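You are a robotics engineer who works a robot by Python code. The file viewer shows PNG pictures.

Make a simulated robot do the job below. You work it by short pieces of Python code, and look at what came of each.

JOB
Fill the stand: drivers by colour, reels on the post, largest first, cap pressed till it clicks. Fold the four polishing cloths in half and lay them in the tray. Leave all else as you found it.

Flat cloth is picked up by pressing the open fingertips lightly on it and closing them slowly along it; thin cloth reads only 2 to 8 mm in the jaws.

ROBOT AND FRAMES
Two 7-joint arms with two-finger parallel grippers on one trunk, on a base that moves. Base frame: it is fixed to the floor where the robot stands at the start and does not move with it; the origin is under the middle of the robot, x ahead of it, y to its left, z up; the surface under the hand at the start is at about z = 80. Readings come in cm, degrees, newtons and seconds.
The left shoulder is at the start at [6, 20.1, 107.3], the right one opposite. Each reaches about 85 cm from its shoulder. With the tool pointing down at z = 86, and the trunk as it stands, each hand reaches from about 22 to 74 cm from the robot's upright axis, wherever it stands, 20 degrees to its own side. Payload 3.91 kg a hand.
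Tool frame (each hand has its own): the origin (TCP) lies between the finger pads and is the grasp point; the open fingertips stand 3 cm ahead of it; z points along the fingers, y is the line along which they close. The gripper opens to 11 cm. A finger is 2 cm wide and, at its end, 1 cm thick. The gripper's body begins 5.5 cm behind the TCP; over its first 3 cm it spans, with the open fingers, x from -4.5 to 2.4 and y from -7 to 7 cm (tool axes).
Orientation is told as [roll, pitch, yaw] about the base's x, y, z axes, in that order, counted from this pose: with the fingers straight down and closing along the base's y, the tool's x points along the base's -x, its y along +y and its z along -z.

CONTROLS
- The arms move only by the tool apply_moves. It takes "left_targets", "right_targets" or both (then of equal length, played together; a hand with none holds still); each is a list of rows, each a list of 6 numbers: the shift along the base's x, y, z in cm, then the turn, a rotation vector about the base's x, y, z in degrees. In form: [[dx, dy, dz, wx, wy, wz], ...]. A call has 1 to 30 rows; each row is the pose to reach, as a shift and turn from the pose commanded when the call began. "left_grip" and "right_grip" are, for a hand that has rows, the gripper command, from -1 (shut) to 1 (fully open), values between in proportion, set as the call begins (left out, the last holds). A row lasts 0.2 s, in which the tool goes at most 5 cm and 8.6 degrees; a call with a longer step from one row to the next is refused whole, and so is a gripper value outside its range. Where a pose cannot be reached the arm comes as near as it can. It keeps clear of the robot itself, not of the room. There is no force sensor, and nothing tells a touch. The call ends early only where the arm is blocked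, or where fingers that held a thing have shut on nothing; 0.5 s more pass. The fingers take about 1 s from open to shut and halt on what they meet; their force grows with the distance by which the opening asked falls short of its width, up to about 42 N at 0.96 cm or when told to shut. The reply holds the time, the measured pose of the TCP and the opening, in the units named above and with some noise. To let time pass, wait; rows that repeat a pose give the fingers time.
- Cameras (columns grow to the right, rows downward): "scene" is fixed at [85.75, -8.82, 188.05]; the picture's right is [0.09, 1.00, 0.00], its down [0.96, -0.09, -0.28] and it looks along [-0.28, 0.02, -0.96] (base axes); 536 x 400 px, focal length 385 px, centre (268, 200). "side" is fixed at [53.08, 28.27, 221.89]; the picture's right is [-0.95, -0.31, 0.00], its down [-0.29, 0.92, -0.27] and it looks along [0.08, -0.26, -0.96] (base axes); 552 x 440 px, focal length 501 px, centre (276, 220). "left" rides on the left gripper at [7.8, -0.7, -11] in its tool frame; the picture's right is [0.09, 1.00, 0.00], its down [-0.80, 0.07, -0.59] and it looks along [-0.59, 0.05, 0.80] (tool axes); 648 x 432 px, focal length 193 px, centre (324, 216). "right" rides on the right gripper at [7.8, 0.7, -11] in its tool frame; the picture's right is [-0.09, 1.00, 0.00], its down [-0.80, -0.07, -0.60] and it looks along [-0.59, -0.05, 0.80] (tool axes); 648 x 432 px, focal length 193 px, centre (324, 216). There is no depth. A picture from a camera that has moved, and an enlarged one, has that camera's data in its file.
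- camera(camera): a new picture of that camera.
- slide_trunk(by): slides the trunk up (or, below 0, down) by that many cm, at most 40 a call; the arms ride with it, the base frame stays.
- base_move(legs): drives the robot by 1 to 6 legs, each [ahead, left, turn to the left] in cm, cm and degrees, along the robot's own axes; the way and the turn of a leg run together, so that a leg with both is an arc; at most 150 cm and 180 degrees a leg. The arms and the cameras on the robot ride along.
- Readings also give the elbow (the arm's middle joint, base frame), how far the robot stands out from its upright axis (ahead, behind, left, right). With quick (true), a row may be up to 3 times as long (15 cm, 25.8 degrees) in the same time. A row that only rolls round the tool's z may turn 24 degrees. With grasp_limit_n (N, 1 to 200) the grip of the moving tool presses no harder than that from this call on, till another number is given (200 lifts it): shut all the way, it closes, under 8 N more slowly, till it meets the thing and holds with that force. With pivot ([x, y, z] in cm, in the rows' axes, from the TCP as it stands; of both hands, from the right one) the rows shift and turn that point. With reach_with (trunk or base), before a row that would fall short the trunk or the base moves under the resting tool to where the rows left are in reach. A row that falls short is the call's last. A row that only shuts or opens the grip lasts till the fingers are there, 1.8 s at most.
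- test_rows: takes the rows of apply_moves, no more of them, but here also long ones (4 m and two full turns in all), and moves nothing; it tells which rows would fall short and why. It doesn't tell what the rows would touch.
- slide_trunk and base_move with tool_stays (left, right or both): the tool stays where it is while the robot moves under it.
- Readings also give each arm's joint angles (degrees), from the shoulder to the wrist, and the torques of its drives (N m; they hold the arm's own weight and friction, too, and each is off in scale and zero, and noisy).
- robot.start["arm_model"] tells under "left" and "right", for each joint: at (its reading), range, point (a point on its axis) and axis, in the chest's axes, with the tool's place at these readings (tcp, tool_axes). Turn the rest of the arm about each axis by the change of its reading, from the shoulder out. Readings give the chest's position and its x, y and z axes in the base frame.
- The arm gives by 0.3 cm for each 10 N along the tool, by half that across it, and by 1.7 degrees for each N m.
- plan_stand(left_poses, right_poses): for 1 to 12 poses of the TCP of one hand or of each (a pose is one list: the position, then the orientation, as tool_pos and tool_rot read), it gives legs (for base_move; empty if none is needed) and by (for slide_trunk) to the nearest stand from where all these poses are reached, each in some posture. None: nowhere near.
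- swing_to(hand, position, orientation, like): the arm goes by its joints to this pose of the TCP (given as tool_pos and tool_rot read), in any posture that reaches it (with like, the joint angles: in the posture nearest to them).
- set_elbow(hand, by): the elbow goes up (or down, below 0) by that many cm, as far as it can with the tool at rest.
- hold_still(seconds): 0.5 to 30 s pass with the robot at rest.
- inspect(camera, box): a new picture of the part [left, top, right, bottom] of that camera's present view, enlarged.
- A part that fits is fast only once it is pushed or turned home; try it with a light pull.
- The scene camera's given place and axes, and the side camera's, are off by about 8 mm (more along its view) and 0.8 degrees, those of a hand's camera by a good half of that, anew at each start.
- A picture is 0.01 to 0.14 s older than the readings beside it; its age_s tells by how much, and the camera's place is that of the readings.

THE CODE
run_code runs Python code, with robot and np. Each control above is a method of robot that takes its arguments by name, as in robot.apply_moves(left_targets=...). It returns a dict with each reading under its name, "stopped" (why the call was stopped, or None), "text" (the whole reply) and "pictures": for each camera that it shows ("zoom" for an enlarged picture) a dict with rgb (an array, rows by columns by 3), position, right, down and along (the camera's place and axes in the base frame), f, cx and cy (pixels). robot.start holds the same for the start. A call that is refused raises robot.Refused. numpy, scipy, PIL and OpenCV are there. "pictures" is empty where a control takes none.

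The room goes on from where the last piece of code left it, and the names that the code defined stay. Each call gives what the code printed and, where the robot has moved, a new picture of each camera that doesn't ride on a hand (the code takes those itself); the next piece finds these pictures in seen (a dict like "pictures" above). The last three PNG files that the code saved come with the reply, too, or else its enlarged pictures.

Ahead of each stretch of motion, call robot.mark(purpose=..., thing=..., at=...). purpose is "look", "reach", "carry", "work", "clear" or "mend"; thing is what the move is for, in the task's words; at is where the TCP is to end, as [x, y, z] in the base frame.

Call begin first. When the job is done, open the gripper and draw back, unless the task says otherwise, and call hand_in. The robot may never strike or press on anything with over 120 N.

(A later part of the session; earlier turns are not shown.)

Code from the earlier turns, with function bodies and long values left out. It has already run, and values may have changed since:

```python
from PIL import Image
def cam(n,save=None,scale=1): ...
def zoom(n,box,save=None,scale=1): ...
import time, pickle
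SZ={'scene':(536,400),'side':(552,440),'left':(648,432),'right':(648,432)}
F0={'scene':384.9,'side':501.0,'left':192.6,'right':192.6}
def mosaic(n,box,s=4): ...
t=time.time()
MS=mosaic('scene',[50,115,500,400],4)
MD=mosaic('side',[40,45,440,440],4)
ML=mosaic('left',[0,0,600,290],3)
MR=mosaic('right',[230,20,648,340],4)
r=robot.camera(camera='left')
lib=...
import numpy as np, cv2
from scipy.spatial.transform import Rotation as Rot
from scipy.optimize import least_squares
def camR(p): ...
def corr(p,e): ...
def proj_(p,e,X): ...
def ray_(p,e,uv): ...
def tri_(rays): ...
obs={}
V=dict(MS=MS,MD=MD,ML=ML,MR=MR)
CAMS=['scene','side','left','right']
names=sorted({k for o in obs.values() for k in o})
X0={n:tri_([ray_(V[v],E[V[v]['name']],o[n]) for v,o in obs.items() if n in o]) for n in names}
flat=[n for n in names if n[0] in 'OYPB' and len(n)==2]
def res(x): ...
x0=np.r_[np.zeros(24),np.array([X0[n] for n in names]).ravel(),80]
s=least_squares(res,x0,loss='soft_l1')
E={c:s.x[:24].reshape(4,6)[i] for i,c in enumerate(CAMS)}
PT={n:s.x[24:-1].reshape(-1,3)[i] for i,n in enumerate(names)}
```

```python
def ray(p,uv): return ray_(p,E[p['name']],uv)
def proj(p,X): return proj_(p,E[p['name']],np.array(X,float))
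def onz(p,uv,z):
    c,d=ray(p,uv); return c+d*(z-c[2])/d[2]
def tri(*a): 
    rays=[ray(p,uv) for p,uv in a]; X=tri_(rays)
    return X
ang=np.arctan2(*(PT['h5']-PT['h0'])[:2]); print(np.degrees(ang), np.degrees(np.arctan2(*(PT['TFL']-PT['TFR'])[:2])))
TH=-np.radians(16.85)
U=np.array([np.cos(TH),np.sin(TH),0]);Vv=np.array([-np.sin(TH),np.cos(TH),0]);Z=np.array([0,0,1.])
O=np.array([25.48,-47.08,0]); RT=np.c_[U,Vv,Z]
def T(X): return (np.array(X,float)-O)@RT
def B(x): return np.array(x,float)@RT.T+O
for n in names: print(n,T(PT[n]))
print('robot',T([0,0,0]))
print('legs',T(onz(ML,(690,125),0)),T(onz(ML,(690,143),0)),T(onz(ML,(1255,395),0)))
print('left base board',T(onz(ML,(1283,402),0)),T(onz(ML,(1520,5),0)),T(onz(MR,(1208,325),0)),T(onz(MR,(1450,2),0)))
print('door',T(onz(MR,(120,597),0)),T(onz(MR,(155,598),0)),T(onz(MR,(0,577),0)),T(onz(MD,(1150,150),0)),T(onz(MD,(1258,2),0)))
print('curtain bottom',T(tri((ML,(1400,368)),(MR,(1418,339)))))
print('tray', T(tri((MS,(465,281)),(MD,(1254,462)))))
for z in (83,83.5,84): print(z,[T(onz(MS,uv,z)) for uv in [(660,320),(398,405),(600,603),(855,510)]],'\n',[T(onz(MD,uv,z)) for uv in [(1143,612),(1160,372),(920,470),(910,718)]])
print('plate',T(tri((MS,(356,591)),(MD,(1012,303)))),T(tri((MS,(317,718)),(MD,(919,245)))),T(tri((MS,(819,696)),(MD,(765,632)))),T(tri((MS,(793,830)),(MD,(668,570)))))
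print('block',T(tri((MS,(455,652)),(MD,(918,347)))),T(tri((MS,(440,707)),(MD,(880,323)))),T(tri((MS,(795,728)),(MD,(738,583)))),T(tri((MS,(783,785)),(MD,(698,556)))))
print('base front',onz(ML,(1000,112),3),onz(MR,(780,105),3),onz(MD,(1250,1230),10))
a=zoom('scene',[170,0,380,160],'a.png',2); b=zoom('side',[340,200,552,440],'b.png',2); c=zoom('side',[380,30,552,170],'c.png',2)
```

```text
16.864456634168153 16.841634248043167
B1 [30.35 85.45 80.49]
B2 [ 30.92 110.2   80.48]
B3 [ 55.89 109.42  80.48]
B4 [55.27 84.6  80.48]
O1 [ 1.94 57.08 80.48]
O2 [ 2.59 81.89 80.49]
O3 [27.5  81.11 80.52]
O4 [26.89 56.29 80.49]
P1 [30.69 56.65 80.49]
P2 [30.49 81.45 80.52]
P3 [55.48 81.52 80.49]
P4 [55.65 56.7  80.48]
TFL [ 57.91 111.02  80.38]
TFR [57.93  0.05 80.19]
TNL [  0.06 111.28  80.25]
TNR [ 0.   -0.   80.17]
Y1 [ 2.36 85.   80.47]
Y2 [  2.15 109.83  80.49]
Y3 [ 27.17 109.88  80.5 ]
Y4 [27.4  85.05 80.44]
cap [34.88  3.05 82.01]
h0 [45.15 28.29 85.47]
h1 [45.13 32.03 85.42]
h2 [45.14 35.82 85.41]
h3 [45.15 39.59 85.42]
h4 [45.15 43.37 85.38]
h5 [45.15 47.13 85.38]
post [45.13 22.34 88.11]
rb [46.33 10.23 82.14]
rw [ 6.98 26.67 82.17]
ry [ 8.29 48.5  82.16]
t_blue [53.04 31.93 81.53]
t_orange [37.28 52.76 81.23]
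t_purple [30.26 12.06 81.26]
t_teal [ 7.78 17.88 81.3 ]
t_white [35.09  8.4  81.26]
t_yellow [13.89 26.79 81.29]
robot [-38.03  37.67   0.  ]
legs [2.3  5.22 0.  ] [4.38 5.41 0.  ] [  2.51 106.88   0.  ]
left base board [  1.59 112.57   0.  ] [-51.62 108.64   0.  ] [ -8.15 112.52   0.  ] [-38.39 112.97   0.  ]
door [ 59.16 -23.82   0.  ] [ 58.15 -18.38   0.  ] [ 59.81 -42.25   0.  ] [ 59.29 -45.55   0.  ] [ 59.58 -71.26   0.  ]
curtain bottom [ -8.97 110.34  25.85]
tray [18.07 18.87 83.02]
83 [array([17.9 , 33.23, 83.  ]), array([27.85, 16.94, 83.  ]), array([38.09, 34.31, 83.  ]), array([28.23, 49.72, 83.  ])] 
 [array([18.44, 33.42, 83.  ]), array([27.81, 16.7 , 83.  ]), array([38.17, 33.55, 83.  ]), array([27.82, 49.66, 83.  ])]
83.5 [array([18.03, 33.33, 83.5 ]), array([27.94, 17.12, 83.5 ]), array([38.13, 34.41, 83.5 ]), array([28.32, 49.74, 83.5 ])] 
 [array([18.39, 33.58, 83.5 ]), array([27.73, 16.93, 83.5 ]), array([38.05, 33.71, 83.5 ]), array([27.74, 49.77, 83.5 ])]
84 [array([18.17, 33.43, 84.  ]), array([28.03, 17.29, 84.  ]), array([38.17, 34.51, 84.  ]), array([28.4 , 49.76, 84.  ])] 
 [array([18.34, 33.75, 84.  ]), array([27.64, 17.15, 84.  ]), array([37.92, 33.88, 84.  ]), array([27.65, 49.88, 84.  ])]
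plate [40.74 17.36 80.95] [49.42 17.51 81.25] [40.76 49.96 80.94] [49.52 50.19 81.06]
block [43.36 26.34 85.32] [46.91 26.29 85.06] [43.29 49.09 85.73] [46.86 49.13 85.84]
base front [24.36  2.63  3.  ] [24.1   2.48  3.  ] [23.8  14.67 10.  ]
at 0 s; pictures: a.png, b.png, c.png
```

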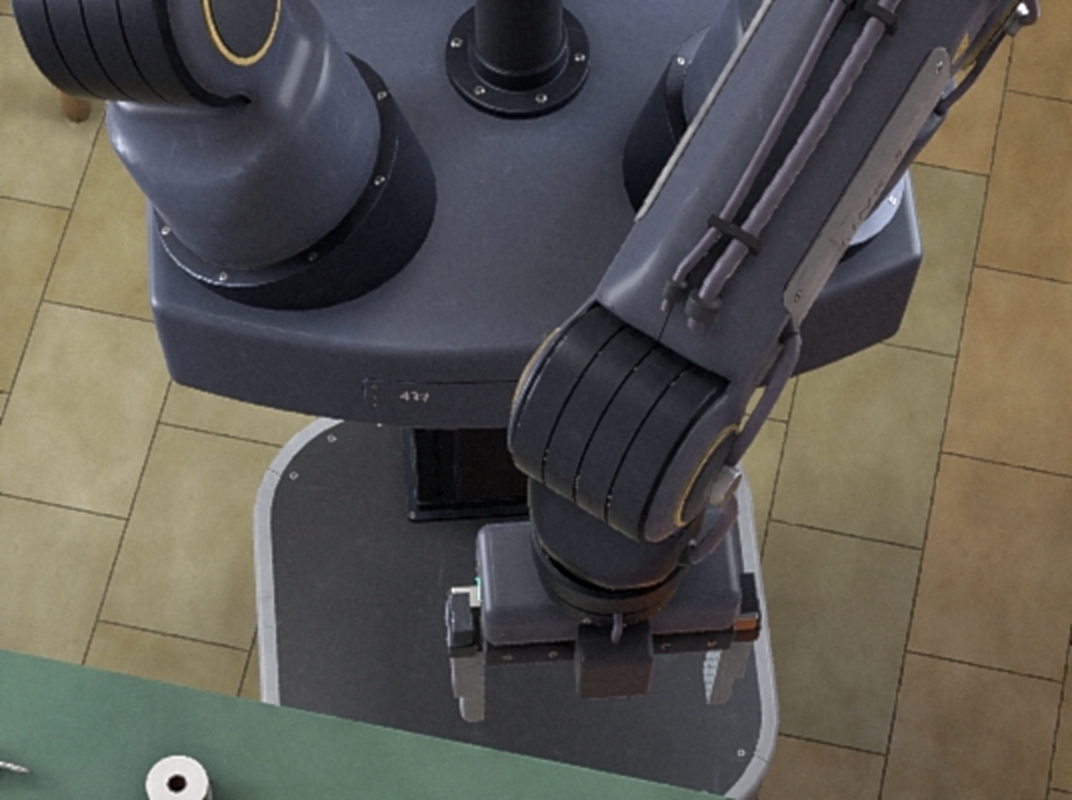

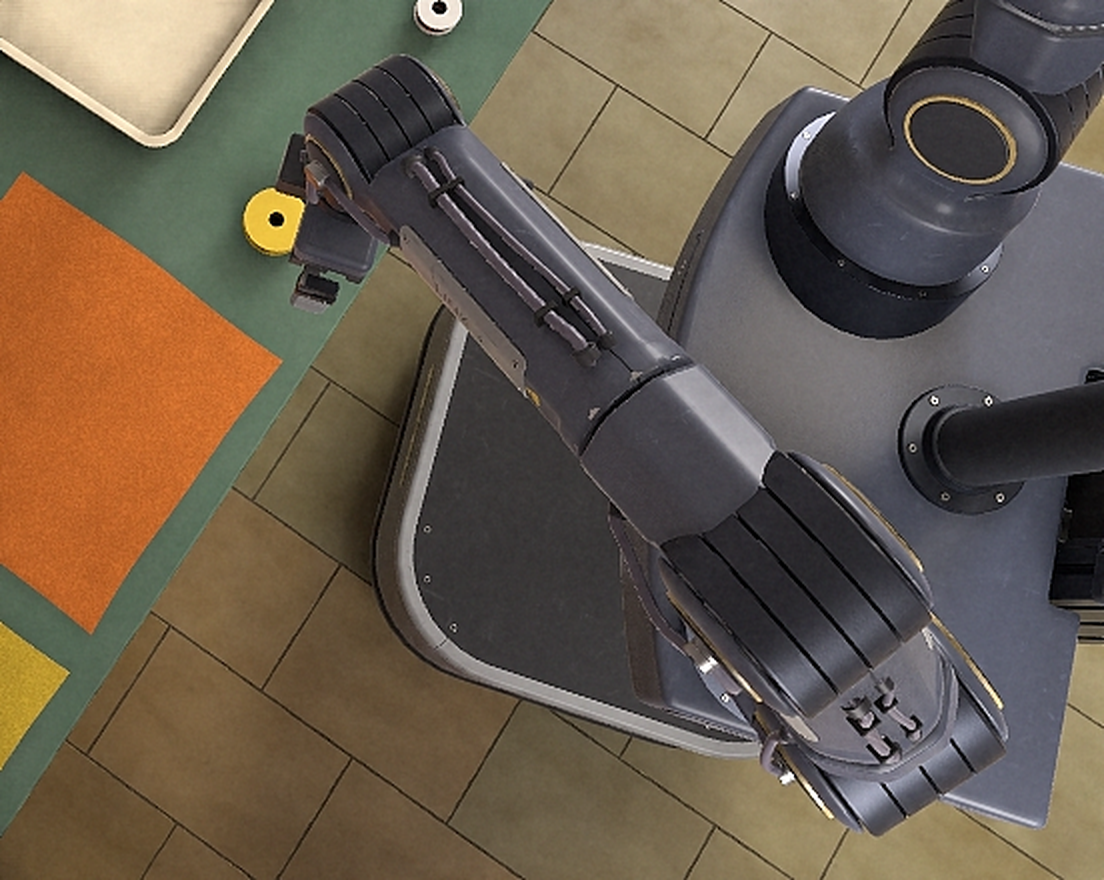

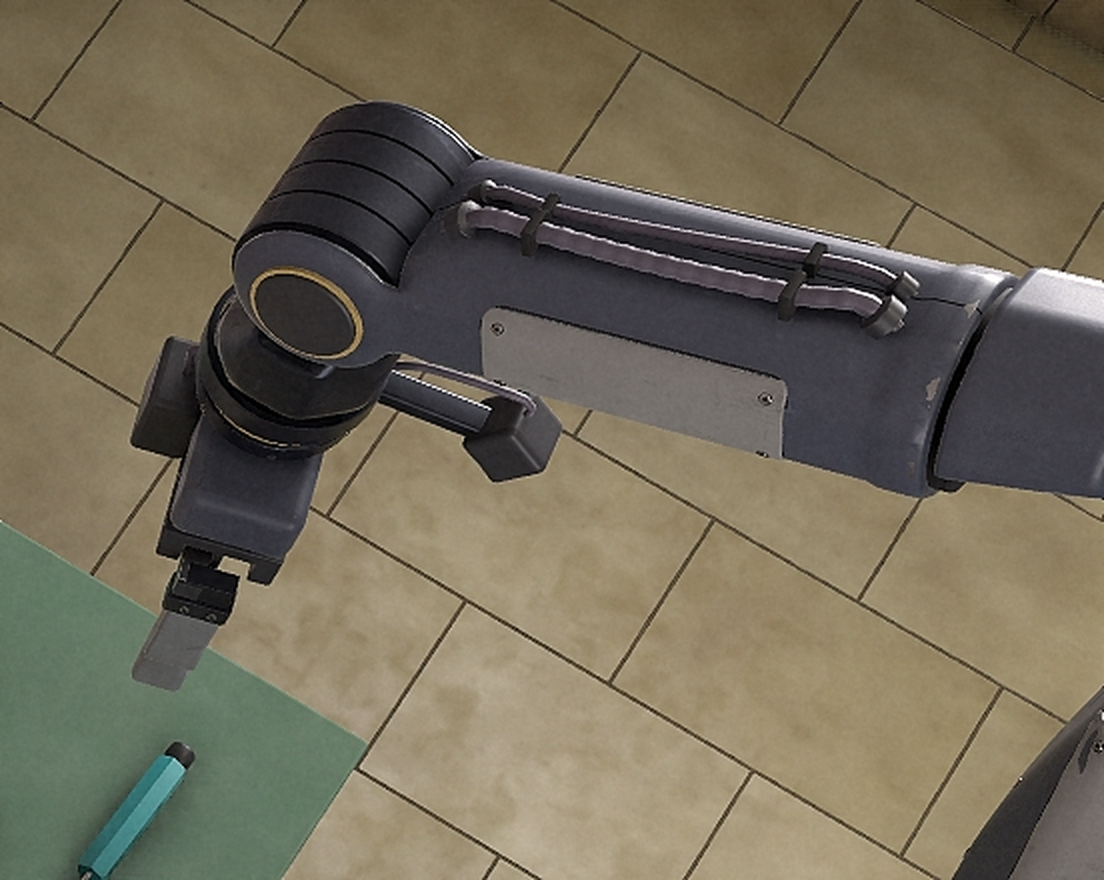

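```python
a['name']='scene';b['name']='side';c['name']='side'
h=lambda u,v:(u/2,v/2)
print('chest corner top',tri((a,h(158,318)),(b,h(808,88))))
for z in (88,90,92): print(z,onz(a,h(158,318),z),onz(b,h(808,88),z),onz(a,h(450,350),z),onz(b,h(680,350),z),onz(b,h(1040,825),z))
c0,d0=ray(a,h(480,428)); 
for x in (17,18,19,20,21): print(x,c0+d0*(x-c0[0])/d0[0])
c0,d0=ray(a,h(175,380)); 
for x in (13,14,15,16): print(x,c0+d0*(x-c0[0])/d0[0])
print('column',[onz(a,h(470,520),z) for z in (20,30,35)])
# drivers: butt, handle start, handle end, tip
ends=dict(teal=[(344,118),(357,121.5),(450,145)],yellow=[(432,225),(445,228),(543,247.5)],purple=[(379,270),(376,283),(345,378)],white=[(309,321),(305,335),(274,431)],blue=[(331,786),(346,789.5),(453,811.5)],orange=[(832,835),(835,819),(857,708)])
for k,v in ends.items():
    print(k,[T(onz(MS,uv,81.28)) for uv in v],T(PT['t_'+k]))
p1=zoom('scene',[120,250,210,317],'a.png',2);p2=zoom('side',[240,85,332,158],'b.png',2);p3=zoom('right',[260,160,368,232],'c.png',2)
```

```text
chest corner top [ 12.85 -22.98  89.35]
88 [ 12.07 -22.93  88.  ] [ 12.28 -23.79  88.  ] [15.63 -5.56 88.  ] [17.1  -1.49 88.  ] [-13.36  22.49  88.  ]
90 [ 13.55 -22.64  90.  ] [ 12.88 -23.01  90.  ] [17.04 -5.62 90.  ] [17.63 -1.06 90.  ] [-12.37  22.57  90.  ]
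92 [ 15.03 -22.35  92.  ] [ 13.49 -22.24  92.  ] [18.44 -5.68 92.  ] [18.16 -0.62 92.  ] [-11.38  22.65  92.  ]
17 [17.   -3.9  81.69]
18 [18.   -3.97 83.23]
19 [19.   -4.03 84.77]
20 [20.   -4.1  86.31]
21 [21.   -4.17 87.86]
13 [ 13.   -22.72  83.03]
14 [ 14.   -22.52  84.47]
15 [ 15.   -22.33  85.91]
16 [ 16.   -22.13  87.34]
column [array([-12.82,  -3.02,  20.  ]), array([-6.94, -3.35, 30.  ]), array([-4.  , -3.51, 35.  ])]
teal [array([ 7.15,  5.73, 81.28]), array([ 7.22,  6.77, 81.28]), array([ 7.55, 14.13, 81.28])] [ 7.78 17.88 81.3 ]
yellow [array([13.95, 14.68, 81.28]), array([13.97, 15.68, 81.28]), array([13.89, 23.12, 81.28])] [13.89 26.79 81.29]
purple [array([18.14, 11.94, 81.28]), array([19.14, 12.03, 81.28]), array([26.45, 12.04, 81.28])] [30.26 12.06 81.26]
white [array([22.94,  8.19, 81.28]), array([24.01,  8.24, 81.28]), array([31.24,  8.34, 81.28])] [35.09  8.4  81.26]
blue [array([53.39, 19.76, 81.28]), array([53.39, 20.8 , 81.28]), array([53.21, 28.11, 81.28])] [53.04 31.93 81.53]
orange [array([49.31, 52.84, 81.28]), array([48.29, 52.81, 81.28]), array([41.02, 52.69, 81.28])] [37.28 52.76 81.23]
at 0 s; pictures: a.png, b.png, c.png
```

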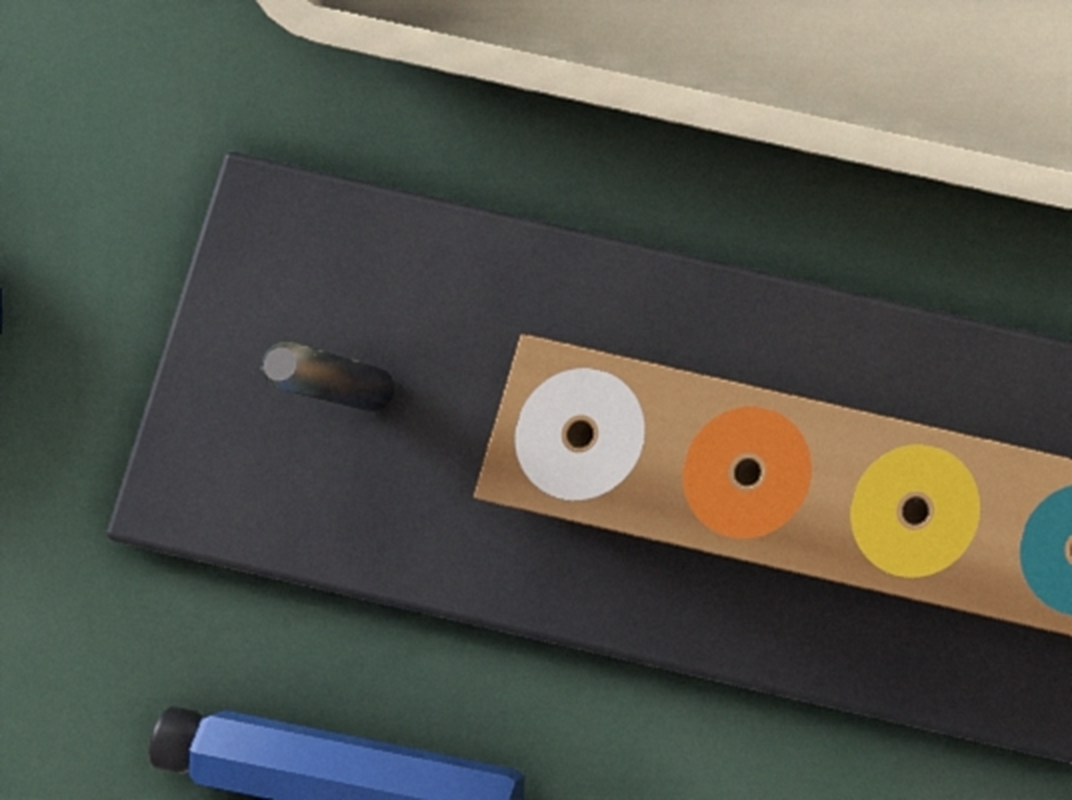

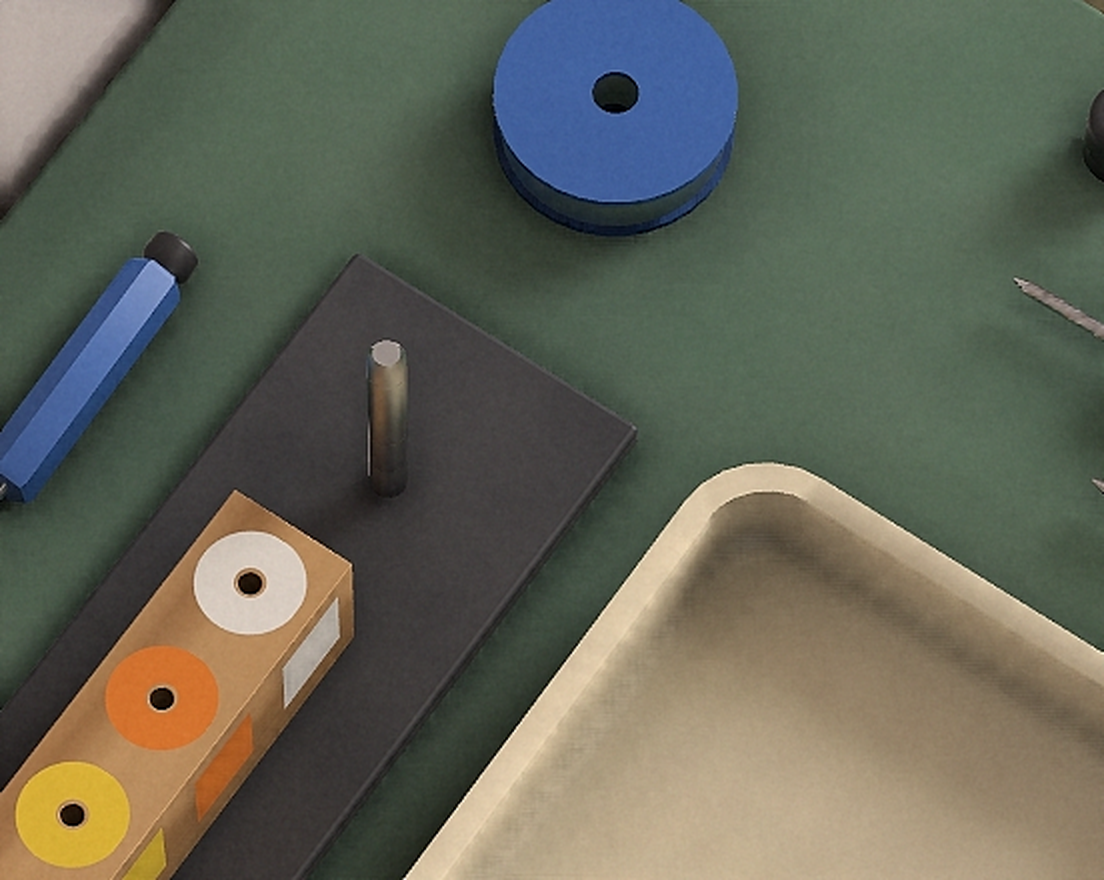

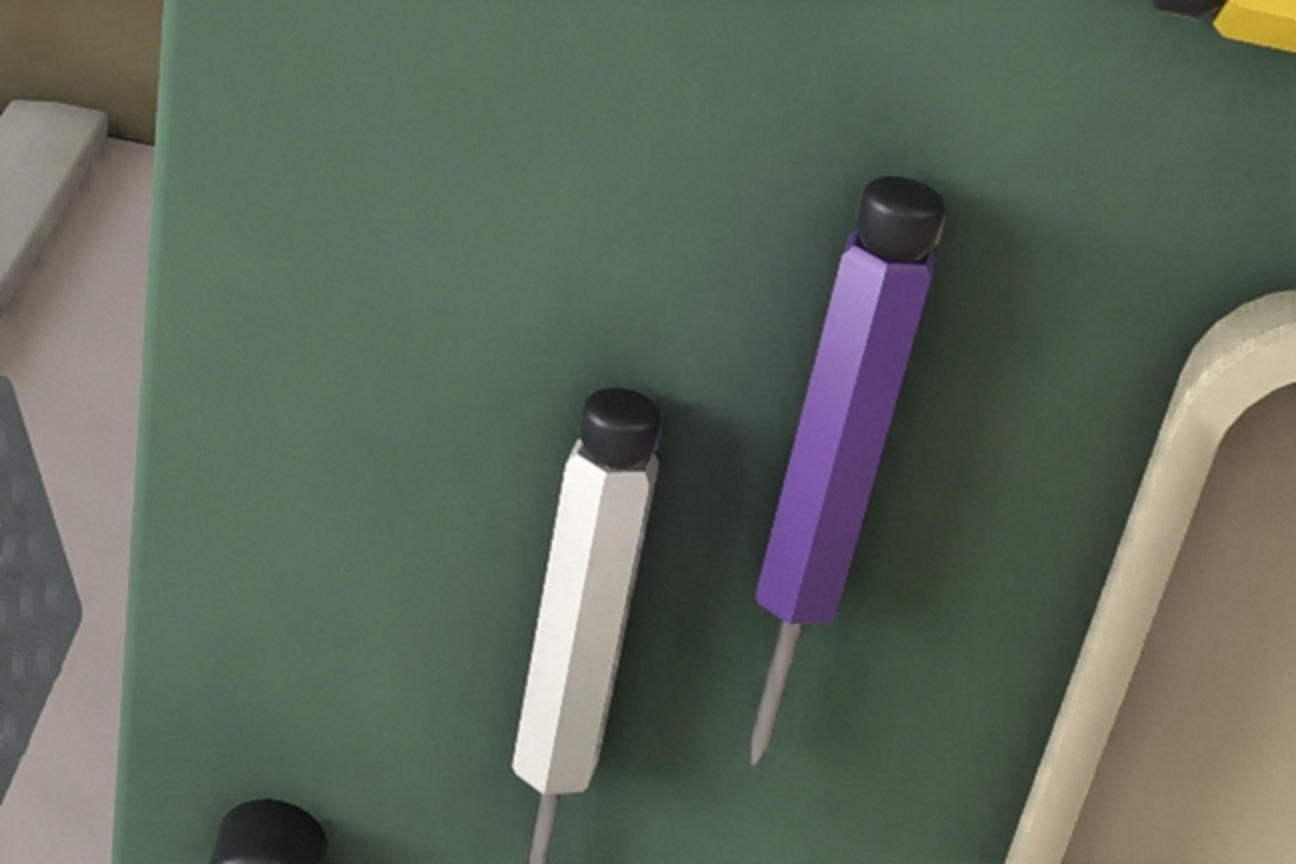

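```python
FL=mosaic('left',[170,160,470,280],6)
FR=mosaic('right',[180,168,500,300],6)
Image.fromarray(FL['rgb']).save('a.png');Image.fromarray(FR['rgb']).save('b.png')
```

```text
at 0 s; pictures: a.png, b.png
```

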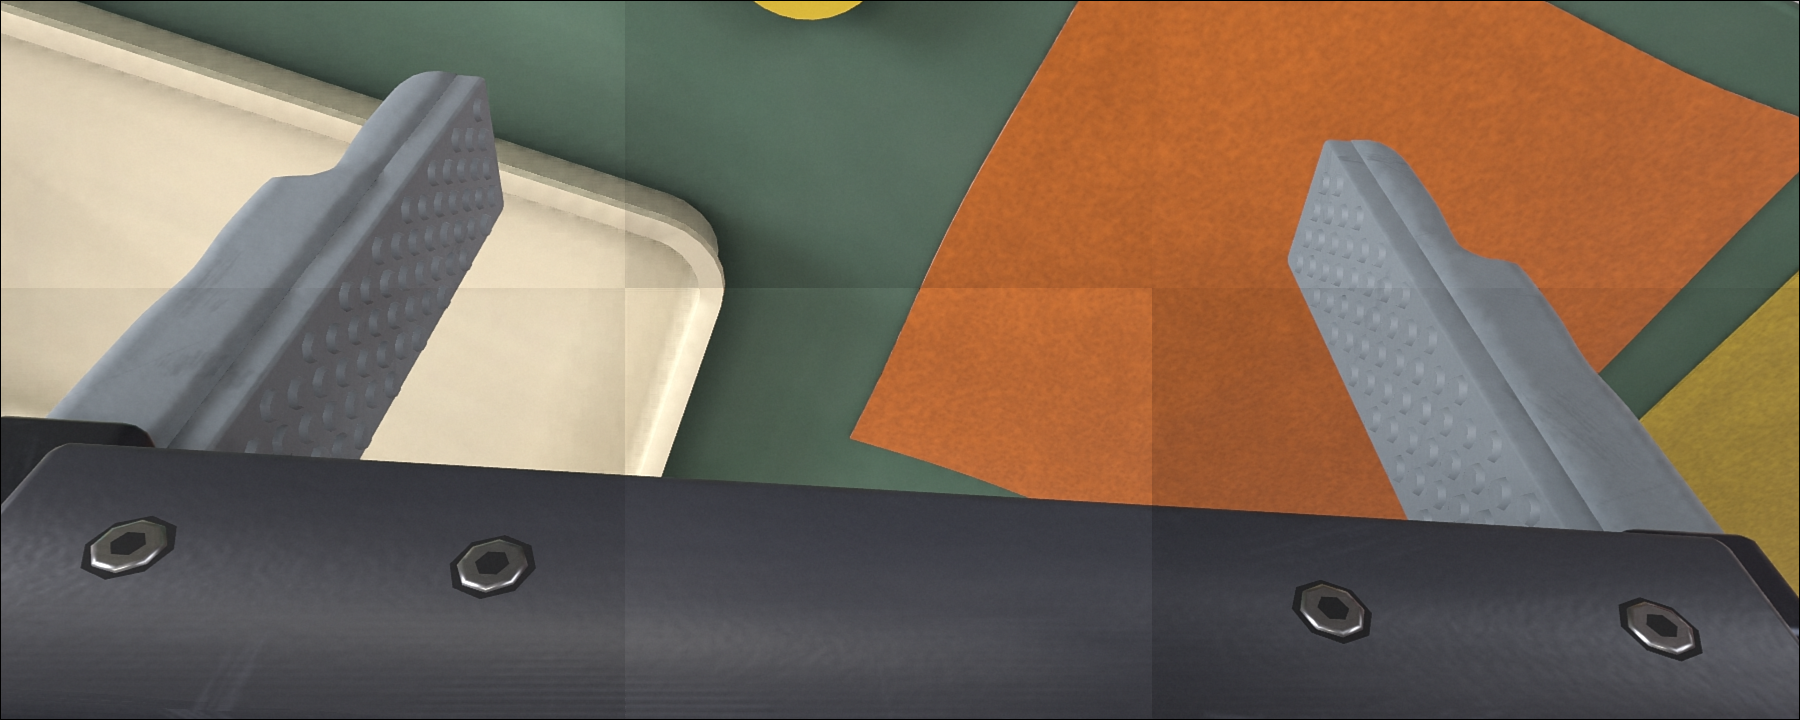

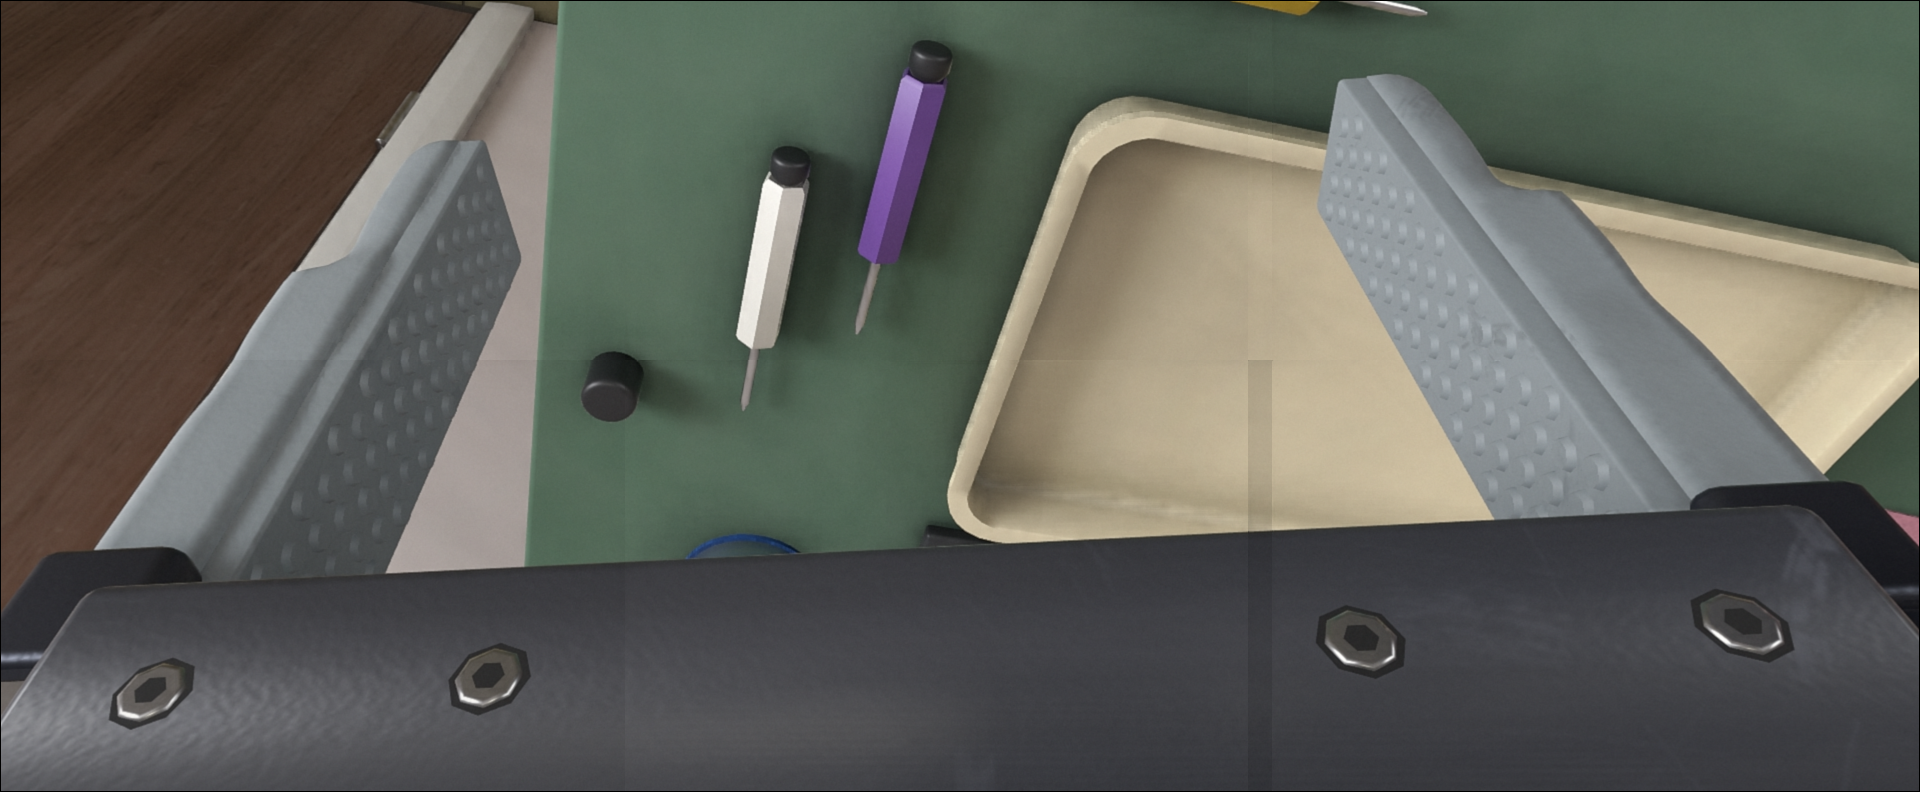

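```python
def mountpic(p):
    s=1 if p['name']=='left' else -1
    q={k:v for k,v in p.items()}
    al=np.array([-0.5920,0.0522*s,0.8043]);al/=np.linalg.norm(al); ri=np.array([0.0877*s,0.9961,0]);ri/=np.linalg.norm(ri)
    q.update(position=np.array([7.8,-0.7*s,-11.]),right=ri,down=np.cross(al,ri),along=al); return q
TOOLOBS={'left':(mountpic(FL),[(485,77),(504,207),(1326,140),(1288,261),(128,544),(492,563),(1333,608),(1662,626)]),
         'right':(mountpic(FR),[(485,141),(521,259),(1338,80),(1318,208),(150,690),(488,675),(1361,637),(1743,621)])}
def toolpts(g):
    w,yf,zf,xs,y1,y2,zs=g
    return np.array([[w,-yf,zf],[-w,-yf,zf],[w,yf,zf],[-w,yf,zf],[xs,-y2,zs],[xs,-y1,zs],[xs,y1,zs],[xs,y2,zs]])
g0=np.array([1,5.5,3,2.4,2.3,4.2,-6.]); gs=np.array([.05,.04,.05,.2,2,2,1])
from scipy.sparse import lil_matrix
WT={}
def BA(verbose=True):
    global E,PT,DV,ZC,G
    names=sorted({k for o in obs.values() for k in o if sum(k in oo for oo in obs.values())>1})
    hv=[v for v in obs if V[v]['name'] in('left','right')]
    X0=[PT[n] if n in PT else tri_([ray(V[v],o[n]) for v,o in obs.items() if n in o]) for n in names]
    flat=[names.index(n) for n in names if n[0] in 'OYPB' and len(n)==2]
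    holes=[names.index('h%d'%i) for i in range(6)]
    tips=[names.index(n) for n in names if n.startswith('t_')]
    nh=len(hv)
    def split(x): return x[:24].reshape(4,6),x[24:31],x[31:31+6*nh].reshape(nh,6),x[31+6*nh:-1].reshape(-1,3),x[-1]
    def res(x):
        e,g,dv,P,zt=split(x); out=[]
        for v,o in obs.items():
            ks=[k for k in o if k in names]; ee=e[CAMS.index(V[v]['name'])]
            if v in hv: ee=ee+dv[hv.index(v)]
            uv=proj_(V[v],ee,P[[names.index(k) for k in ks]])
            w=np.array([0.4 if k[0]=='T' else 1 for k in ks])[:,None]*WT.get(v,1)
            out.append(((uv-np.array([o[k] for k in ks]))*w).ravel()/0.6)
        for hnd,(p,uv) in TOOLOBS.items():
            out.append((proj_(p,e[CAMS.index(hnd)],toolpts(g))-np.array(uv)).ravel()/1.5)
        sg=np.array([[.5,.5,.8,.5,.5,.5]]*2+[[.27,.27,.4,.28,.28,.28]]*2)
        out+= [(e/sg).ravel(),(g-g0)/gs,(dv/np.array([.06,.06,.06,.08,.08,.08])).ravel(),(P[flat,2]-zt)/0.03]
        Hh=P[holes]; out.append((Hh[:,2]-Hh[:,2].mean())/0.01); out.append(np.diff(Hh,2,axis=0).ravel()/0.005)
        out.append((P[tips,2]-P[tips,2].mean())/0.03)
        return np.concatenate(out)
    x0=np.r_[np.array([E[c] for c in CAMS]).ravel(),g0,np.zeros(6*nh),np.array(X0).ravel(),80.4]
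    s=least_squares(res,x0,loss='soft_l1',f_scale=2.0,x_scale='jac')
    e,G,dv,P,ZC=split(s.x)
    E={c:e[i] for i,c in enumerate(CAMS)}; PT.update({n:P[i] for i,n in enumerate(names)}); DV={v:dv[i] for i,v in enumerate(hv)}
    cov=np.linalg.inv(s.jac.T@s.jac); sd=split(np.sqrt(np.diag(cov)))
    if verbose:
        print('cost',s.cost,'\nE',e,'\nsd',sd[0],'\ng',G,'zc',ZC,sd[4],'\ndv',DV)
        for hnd,(p,uv) in TOOLOBS.items(): print(hnd,(proj_(p,E[hnd],toolpts(G))-np.array(uv)).ravel())
        for v,o in obs.items():
            ks=[k for k in o if k in names]; r=proj_(V[v],E[V[v]['name']]+DV.get(v,0),np.array([PT[k] for k in ks]))-np.array([o[k] for k in ks])
            print(v,'rms',np.sqrt((r**2).mean()).round(2),'worst',ks[np.abs(r).max(1).argmax()],np.abs(r).max().round(1))
        for n in names:
            if n[0] in 'hpcrt': print(n,T(PT[n]),sd[3][names.index(n)])
BA()
```

```text
cost 44.82563913183813 
E [[ 0.53  0.2   0.4   0.39 -0.02 -0.7 ]
 [ 0.35 -0.04 -0.22  0.25  0.07 -0.12]
 [ 0.25  0.18  0.2  -0.02 -0.12  0.35]
 [-0.49 -0.41  0.42  0.29 -0.33 -0.51]] 
sd [[0.18 0.23 0.22 0.1  0.09 0.07]
 [0.29 0.26 0.29 0.1  0.11 0.07]
 [0.02 0.04 0.12 0.1  0.07 0.05]
 [0.01 0.04 0.11 0.09 0.06 0.05]] 
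g [ 0.96  5.53  2.99  2.25  2.53  4.61 -6.27] zc 79.80461544240352 0.15121416265316964 
dv {'ML': array([-0.01,  0.05, -0.03, -0.01,  0.01,  0.03]), 'MR': array([-0.  , -0.04,  0.03,  0.02,  0.  , -0.01])}
left [-0.51  0.57  0.37 -0.31 -0.09  0.17 -0.52 -0.32 -0.1  -0.45  0.29  0.11  0.29  0.26 -0.08 -0.1 ]
right [-0.82 -0.49  0.62  0.41  0.87 -0.05 -1.26 -0.02  0.12  0.04 -0.01  0.31 -0.    0.25  0.04 -0.41]
MS rms 0.38 worst TNR 1.5
MD rms 0.44 worst TFL 1.3
ML rms 0.28 worst cap 0.7
MR rms 0.54 worst TFL 1.8
cap [35.08  2.76 81.39] [0.12 0.1  0.15]
h0 [45.39 28.16 84.78] [0.14 0.09 0.17]
h1 [45.39 31.96 84.78] [0.14 0.08 0.17]
h2 [45.38 35.76 84.78] [0.14 0.08 0.17]
h3 [45.38 39.56 84.78] [0.14 0.08 0.17]
h4 [45.38 43.36 84.78] [0.14 0.08 0.17]
h5 [45.37 47.16 84.78] [0.15 0.08 0.17]
post [45.38 22.2  87.51] [0.13 0.11 0.24]
rb [46.59 10.01 81.54] [0.13 0.11 0.16]
rw [ 6.97 26.53 81.51] [0.08 0.05 0.14]
ry [ 8.27 48.5  81.5 ] [0.09 0.07 0.15]
t_blue [53.37 31.8  80.64] [0.16 0.09 0.15]
t_orange [37.44 52.82 80.64] [0.14 0.08 0.15]
t_purple [30.42 11.83 80.63] [0.11 0.08 0.15]
t_teal [ 7.78 17.67 80.64] [0.08 0.06 0.15]
t_white [35.29  8.15 80.64] [0.12 0.09 0.15]
t_yellow [13.93 26.65 80.64] [0.09 0.06 0.14]
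at 0 s; pictures: none, as the robot has not moved
```

```python
AM=robot.start['arm_model']
R0m=np.diag([-1.,1,-1])
def rpy2R(r): return Rot.from_euler('xyz',r,degrees=True).as_matrix()@R0m
def R2rpy(R): return Rot.from_matrix(R@R0m.T).as_euler('xyz',degrees=True)
def fk(hand,q):
    m=AM[hand]; R=np.eye(3); t=np.zeros(3); pts=[];axs=[]
    for i in range(7):
        a=np.array(m['axis'][i]);a=a/np.linalg.norm(a);p=np.array(m['point'][i])
        pts.append(R@p+t);axs.append(R@a)
        Ri=Rot.from_rotvec(a*np.radians(q[i]-m['at'][i])).as_matrix()
        t=R@(p-Ri@p)+t; R=R@Ri
    return R@np.array(m['tcp'])+t, R@np.array(m['tool_axes']).T, np.array(pts),np.array(axs)
def ik(hand,p,R,q0,it=40,center=0.0):
    q=np.array(q0,float); lim=np.array(AM[hand]['range'])
    for k in range(it):
        pp,RR,pts,axs=fk(hand,q)
        e=np.r_[p-pp,20*Rot.from_matrix(R@RR.T).as_rotvec()]
        if np.linalg.norm(e)<0.01: break
        J=np.r_[np.cross(axs,pp-pts).T,20*axs.T]
        dq=np.degrees(J.T@np.linalg.solve(J@J.T+1.0*np.eye(6),e))
        dq*=min(1,15/np.abs(dq).max())
        q=np.clip(q+dq,lim[:,0]+1,lim[:,1]-1)
    return q,np.linalg.norm(e)
def chest(u,v,hd=0,z=107.3):
    return np.array([u,v,z]),Rot.from_euler('z',hd,degrees=True).as_matrix()
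def Rzx(z,x):
    z=np.array(z,float);z/=np.linalg.norm(z);x=np.array(x,float);x-=z*(x@z);x/=np.linalg.norm(x);return np.c_[x,np.cross(z,x),z]
def dirv(deg): return np.array([np.cos(np.radians(deg)),np.sin(np.radians(deg)),0])
ZT=79.72
def sd_(a): return np.sin(np.radians(a))
def cd_(a): return np.cos(np.radians(a))
def graspR(d,a,roll=0):
    dn=Rot.from_rotvec(d*np.radians(roll)).apply(-Z)
    return Rzx(dn*cd_(a)+d*sd_(a),d)
def insR(yaw,a): return Rzx(dirv(yaw)*cd_(a)-Z*sd_(a),-Z)
DR={'white':(0,(35.29,8.15),0.9),'orange':(1,(37.44,52.82),180.7),'yellow':(2,(13.93,26.65),90.3),'teal':(3,(7.78,17.67),87.1),'blue':(4,(53.37,31.8),91.7),'purple':(5,(30.42,11.83),0.5)}
def try_(hand,C,name,a,roll,yaw,hh=4.2):
    i,tip,dd=DR[name]; d=dirv(dd); cpt=np.r_[tip,80.64]-d*(3.75+hh)
    Rg=graspR(d,a,roll); pg=cpt-2.3*Rg[:,2]
    Ri=insR(yaw,a); pi=np.array([45.38,28.16+3.8*i,84.78+hh])-2.3*Ri[:,2]
    c,Rc=C; out=[]
    for p,R in((pg,Rg),(pi,Ri)):
        best=None
        for q7 in(-120,0,120):
            q0=np.array(AM[hand]['at']);q0[6]=q7
            q,e=ik(hand,Rc.T@(p-c),Rc.T@R,q0)
            if best is None or e<best[1]-0.02: best=(q,e)
        out.append((best[0].round(0),round(best[1],2)))
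    print(hand,name,*out)
for C in (chest(-17,30,0,110),chest(-18,33,0,110)):
    print(C[0])
    try_('left',C,'orange',15,0,0)
    try_('right',C,'blue',35,15,20);try_('right',C,'blue',35,-15,20)
    for n in('purple','white','teal','yellow'): try_('right',C,n,35,0,20)
    for n in('purple','white','teal','yellow'): try_('left',C,n,35,0,-10)
```

```text
[-17  30 110]
left orange (array([ -4.,  85., -39.,  29.,  18.,  84.,  -7.]), np.float64(0.0)) (array([ 15.,  85.,  41., 100.,   6., -79., -63.]), np.float64(0.0))
right blue (array([ -4., 116.,  22.,   3.,  -6., 114.,  89.]), np.float64(30.51)) (array([-40.,  72., -15.,  85.,  36., -22., -27.]), np.float64(0.0))
right blue (array([ 5., 82.,  7., 38., 12., 50., 69.]), np.float64(0.0)) (array([-40.,  72., -15.,  85.,  36., -22., -27.]), np.float64(0.0))
right purple (array([  17.,   55.,   11.,  138., -160.,   54.,  -39.]), np.float64(0.0)) (array([-50.,  77., -25.,  79.,  41., -16., -21.]), np.float64(0.0))
right white (array([  27.,   51.,   16.,  130., -158.,   43.,  -51.]), np.float64(0.0)) (array([  3.,  61.,  19., 101.,  22., -34., -55.]), np.float64(0.0))
right teal (array([  5.,  51., -41., 135.,  79.,  45., -22.]), np.float64(0.0)) (array([-30.,  67.,  -6.,  90.,  32., -28., -34.]), np.float64(0.0))
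right yellow (array([ 31.,  50.,  15., 130.,  20.,   8.,  50.]), np.float64(0.0)) (array([-19.,  64.,   3.,  94.,  28., -31., -41.]), np.float64(0.0))
left purple (array([-80.,  83., -28.,  92., -39.,  18., -73.]), np.float64(0.0)) (array([ 36.,  61.,  42., 106.,  24., -38., -78.]), np.float64(0.0))
left white (array([-71.,  86., -24.,  78., -38.,  26., -81.]), np.float64(0.0)) (array([-12.,  64.,  12.,  97.,  38., -42., -51.]), np.float64(0.0))
left teal (array([-78.,  94., -17.,  56.,  -1.,  83., -22.]), np.float64(0.0)) (array([ 17.,  61.,  30., 105.,  27., -43., -65.]), np.float64(0.0))
left yellow (array([-70.,  87., -21.,  73.,  -4.,  71., -28.]), np.float64(0.0)) (array([  7.,  61.,  24., 103.,  29., -44., -59.]), np.float64(0.0))
[-18  33 110]
left orange (array([ -4.,  88., -38.,  21.,  18.,  88.,  -3.]), np.float64(0.0)) (array([  8.,  85.,  39.,  95.,  10., -78., -60.]), np.float64(0.0))
right blue (array([  2., 117.,   8.,   3.,   8., 114.,  96.]), np.float64(31.96)) (array([-32.,  69.,  -9.,  87.,  32., -25., -32.]), np.float64(0.0))
right blue (array([ 8., 84.,  7., 32., 13., 55., 68.]), np.float64(0.0)) (array([-32.,  69.,  -9.,  87.,  32., -25., -32.]), np.float64(0.0))
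right purple (array([  26.,   52.,   14.,  137., -162.,   50.,  -45.]), np.float64(0.0)) (array([-42.,  73., -18.,  81.,  37., -20., -26.]), np.float64(0.0))
right white (array([ -29.,   70.,  -55.,  127.,  -33.,  -47., -137.]), np.float64(0.0)) (array([ 10.,  61.,  24., 100.,  21., -32., -61.]), np.float64(0.0))
right teal (array([ 10.,  49., -41., 131.,  69.,  45., -15.]), np.float64(0.0)) (array([-22.,  65.,   0.,  91.,  28., -29., -39.]), np.float64(0.0))
right yellow (array([ 33.,  47.,  12., 127.,  20.,  14.,  46.]), np.float64(0.0)) (array([-11.,  63.,   9.,  95.,  25., -31., -46.]), np.float64(0.0))
left purple (array([-77.,  84., -25.,  85., -39.,  24., -76.]), np.float64(0.0)) (array([ 28.,  61.,  37., 104.,  25., -39., -73.]), np.float64(0.0))
left white (array([-69.,  88., -21.,  69., -37.,  32., -85.]), np.float64(0.0)) (array([-20.,  66.,   6.,  91.,  43., -38., -49.]), np.float64(0.0))
left teal (array([-76., 100., -17.,  42.,  -1.,  90., -22.]), np.float64(0.0)) (array([  9.,  62.,  25., 101.,  29., -42., -61.]), np.float64(0.0))
left yellow (array([-69.,  91., -21.,  63.,  -4.,  77., -28.]), np.float64(0.0)) (array([ -1.,  63.,  19.,  99.,  33., -42., -57.]), np.float64(0.0))
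at 0 s; pictures: none, as the robot has not moved
```

```python
from scipy.ndimage import map_coordinates, gaussian_filter1d, uniform_filter1d
from scipy.spatial.transform import Slerp
def sample(p,X):
    uv=proj(p,X.reshape(-1,3))
    im=p['rgb']
    out=np.stack([map_coordinates(im[:,:,k].astype(np.float32),[uv[:,1]-.5,uv[:,0]-.5],order=1,mode='constant',cval=np.nan) for k in range(3)],-1)
    return out.reshape(X.shape[:-1]+(3,))
def circle(p,X,r,win=0.35,arc=None,fixr=False):
    X=np.array(X,float)
    th=np.radians(np.arange(0,360,4.) if arc is None else np.arange(arc[0],arc[1],3.))
    dirs=np.cos(th)[:,None]*U+np.sin(th)[:,None]*Vv
    for w in (win,win/2,min(win/2,0.12)):
        rr=np.arange(r-w,r+w,0.01)
        I=sample(p,X+dirs[:,None,:]*rr[None,:,None])
        ok=~np.isnan(I).any((1,2)); I=np.nan_to_num(I)
        g=np.linalg.norm(gaussian_filter1d(I,3,axis=1,order=1,mode='nearest'),axis=2)
        k=g.argmax(1); re=rr[k]; ok&=(k>0)&(k<len(rr)-1)
        P=(dirs*re[:,None])[ok][:,:2]
        s=least_squares(lambda c:np.linalg.norm(P-c[:2],axis=1)-(r if fixr else c[2]),[0,0,r],loss='cauchy',f_scale=0.02)
        X[:2]+=s.x[:2]; r=r if fixr else s.x[2]
    return X,r,float((np.abs(s.fun)<0.03).sum()/len(th))
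def look(n,X,s=6,save=None,scale=1):
    "enlarged picture round base point X"
    p=cam(n); p['name']=n; uv=proj(p,X)[0]; W,H=SZ[n]; w,h_=W//s,H//s
    x=int(np.clip(uv[0]-w/2,0,W-w)); y=int(np.clip(uv[1]-h_/2,0,H-h_))
    q=zoom(n,[x,y,x+w,y+h_],save,scale); q['name']=n; return q
def cover(n,Xs,s=5,pad=12):
    p=cam(n); p['name']=n; uv=proj(p,Xs); W,H=SZ[n]
    x0,y0=np.maximum(uv.min(0)-pad,0).astype(int); x1,y1=np.minimum(uv.max(0)+pad,[W,H]).astype(int)
    x1=min(W,max(x1,x0+W//s));y1=min(H,max(y1,y0+H//s));x0=min(x0,x1-W//s);y0=min(y0,y1-H//s)
    return mosaic(n,[int(x0),int(y0),int(x1),int(y1)],s)
def show(p,name,pts=None,scale=1,box=None):
    im=p['rgb'].copy(); ox=oy=0
    if box is not None: im=im[box[1]:box[3],box[0]:box[2]]; ox,oy=box[:2]
    if scale!=1: im=cv2.resize(im,None,fx=scale,fy=scale,interpolation=cv2.INTER_CUBIC)
    im=np.ascontiguousarray(im)
    if pts is not None:
        for u,v in proj(p,pts): cv2.circle(im,(int(round(((u-ox)*scale-.5)*16)),int(round(((v-oy)*scale-.5)*16))),32,(255,0,0),-1,cv2.LINE_AA,4)
    Image.fromarray(im).save(name)
RAD={**{'h%d'%i:1.5 for i in range(6)},'rb':3.2,'ry':2.45,'rw':1.85}
for v in('MS','MD','ML','MR'):
    for n in RAD:
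        if n in obs[v]:
            X,r,q=circle(V[v],onz(V[v],obs[v][n],PT[n][2]),RAD[n])
            uv=proj(V[v],X)[0]; print(v,n,round(r,3),round(q,2),uv-obs[v][n])
            if q>0.6: obs[v][n]=tuple(uv)
# motion helpers, poses in table axes
CMD={}
def sync(r,hands=('left','right')):
    for hd in hands: CMD[hd]=(T(r[hd+'_tool_pos']),RT.T@rpy2R(r[hd+'_tool_rot']))
sync(robot.start)
def plan(start,wps,blend=2.0):
    "wps: (p,R,cm per row[,deg per row]) -> list of poses"
    P=[start[0]];Q=[start[1]];S=[0.]
    for w in wps:
        p=np.array(w[0],float);R=w[1] if w[1] is not None else Q[-1]; v=w[2] if len(w)>2 else 4.5; om=w[3] if len(w)>3 else 8.2
        ds=max(np.linalg.norm(p-P[-1])/v,np.degrees(Rot.from_matrix(R@Q[-1].T).magnitude())/om,1e-3)
        P.append(p);Q.append(R);S.append(S[-1]+ds)
    n=int(np.ceil(S[-1]+blend-1e-6)); S=np.array(S)*((n-blend)/S[-1]); P=np.array(P)
    return _sampled(P,Q,S,n,blend)
def _sampled(P,Q,S,n,blend):
    sl=Slerp(S,Rot.from_matrix(Q)); out=[]
    for k in range(1,n+1):
        ss=np.clip(k-np.linspace(0,blend,21),0,S[-1])
        out.append((np.array([np.interp(ss,S,P[:,j]).mean() for j in range(3)]),sl(ss).mean().as_matrix()))
    return out
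def rows(start,poses):
    return [[*map(float,RT@(p-start[0])),*map(float,RT@np.degrees(Rot.from_matrix(R@start[1].T).as_rotvec()))] for p,R in poses]
LAST=robot.start
def report(r,hands=('left','right')):
    print('t',r['t'],'stopped',r['stopped'],'trunk',r['trunk travel left (down, up)'])
    for hd in hands:
        p=T(r[hd+'_tool_pos']);R=RT.T@rpy2R(r[hd+'_tool_rot'])
        print(' ',hd,p,'err',p-CMD[hd][0],np.degrees(Rot.from_matrix(R@CMD[hd][1].T).as_rotvec()),'w',r[hd+'_gripper_width'],'q',r[hd+'_joint angles'],'elbow',T(r[hd+'_elbow']),'tq',r[hd+'_joint torques'])
def gw(w): return float(np.clip(w/5.5-1,-1,1))
def run(left=None,right=None,lg=None,rg=None,**kw):
    global LAST
    tr={k:v for k,v in(('left',left),('right',right)) if v is not None}
    n=max(len(v) for v in tr.values()); assert n<=30,n
    a={}
    for k,v in tr.items():
        v=v+[v[-1]]*(n-len(v)); a[k+'_targets']=rows(CMD[k],v)
    if lg is not None:a['left_grip']=gw(lg)
    if rg is not None:a['right_grip']=gw(rg)
    r=robot.apply_moves(**a,**kw); LAST=r
    for k,v in tr.items(): CMD[k]=v[-1]
    report(r,tuple(tr))
    if r['stopped']: print(r['text'])
    return r
def test(hand,poses,step=1):
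    ps=poses[step-1::step]
    if ps[-1] is not poses[-1]: ps=ps+[poses[-1]]
    r=robot.test_rows(**{hand+'_targets':rows(CMD[hand],ps)}); print(len(poses),len(ps),r['text']); return r
def mark(purpose,thing,p): robot.mark(purpose=purpose,thing=thing,at=[float(x) for x in B(p)])
BA()
```

```text
MS h0 1.415 1.0 [-0.2 -0.1]
MS h1 1.402 0.99 [-0.05  0.35]
MS h2 1.413 1.0 [-0.1   0.16]
MS h3 1.39 0.99 [0.14 0.06]
MS h4 1.393 1.0 [0.04 0.11]
MS h5 1.397 0.99 [0.25 0.21]
MS rb 3.211 0.97 [0.24 0.43]
MS ry 2.519 0.98 [0.19 0.48]
MS rw 1.822 0.94 [-0.23  0.2 ]
MD h0 1.413 0.99 [0.41 0.11]
MD h1 1.404 1.0 [-0.07  0.01]
MD h2 1.411 0.99 [ 0.17 -0.2 ]
MD h3 1.398 1.0 [0.07 0.17]
MD h4 1.399 1.0 [ 0.1  -0.14]
MD h5 1.401 0.99 [-0.21  0.03]
MD rb 3.205 0.91 [0.19 0.28]
MD ry 2.509 0.7 [0.31 0.05]
MD rw 1.812 0.99 [0.29 0.41]
ML rb 3.217 0.83 [-0.13  0.18]
ML ry 2.515 0.99 [-0.01  0.44]
ML rw 1.809 1.0 [0.31 0.87]
MR ry 2.609 0.51 [-1.66 -0.35]
MR rw 1.855 0.67 [-0.65  0.15]
cost 42.230690502594776 
E [[ 0.53  0.18  0.4   0.38 -0.02 -0.69]
 [ 0.32 -0.01 -0.21  0.26  0.08 -0.13]
 [ 0.26  0.18  0.2  -0.02 -0.12  0.35]
 [-0.49 -0.41  0.42  0.29 -0.33 -0.51]] 
sd [[0.18 0.22 0.22 0.1  0.09 0.07]
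 [0.29 0.26 0.29 0.1  0.11 0.07]
 [0.02 0.04 0.12 0.1  0.07 0.05]
 [0.01 0.04 0.11 0.09 0.06 0.05]] 
g [ 0.96  5.53  2.99  2.25  2.53  4.61 -6.27] zc 79.80554661156413 0.15111230552789526 
dv {'ML': array([-0.01,  0.05, -0.03, -0.01,  0.01,  0.03]), 'MR': array([-0.  , -0.04,  0.03,  0.02,  0.  , -0.01])}
left [-0.5   0.58  0.38 -0.31 -0.09  0.16 -0.51 -0.32 -0.1  -0.45  0.28  0.11  0.28  0.25 -0.08 -0.1 ]
right [-0.81 -0.48  0.62  0.41  0.87 -0.06 -1.25 -0.03  0.12  0.05 -0.01  0.31 -0.    0.24  0.04 -0.42]
MS rms 0.36 worst TNR 1.5
MD rms 0.42 worst TFL 1.3
ML rms 0.27 worst cap 0.8
MR rms 0.54 worst TFL 1.7
cap [35.08  2.75 81.39] [0.12 0.1  0.15]
h0 [45.39 28.15 84.78] [0.14 0.09 0.17]
h1 [45.39 31.95 84.78] [0.14 0.08 0.17]
h2 [45.38 35.76 84.78] [0.14 0.08 0.17]
h3 [45.38 39.56 84.78] [0.14 0.08 0.17]
h4 [45.38 43.37 84.78] [0.14 0.08 0.17]
h5 [45.38 47.17 84.78] [0.15 0.08 0.17]
post [45.37 22.21 87.54] [0.13 0.11 0.24]
rb [46.59 10.01 81.54] [0.13 0.11 0.16]
rw [ 6.99 26.52 81.49] [0.08 0.05 0.14]
ry [ 8.27 48.51 81.5 ] [0.09 0.07 0.15]
t_blue [53.37 31.8  80.64] [0.16 0.09 0.15]
t_orange [37.44 52.82 80.64] [0.14 0.08 0.15]
t_purple [30.42 11.82 80.64] [0.11 0.08 0.15]
t_teal [ 7.78 17.67 80.64] [0.08 0.06 0.15]
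t_white [35.28  8.15 80.64] [0.12 0.09 0.15]
t_yellow [13.93 26.65 80.64] [0.09 0.06 0.14]
at 0 s; pictures: none, as the robot has not moved
```

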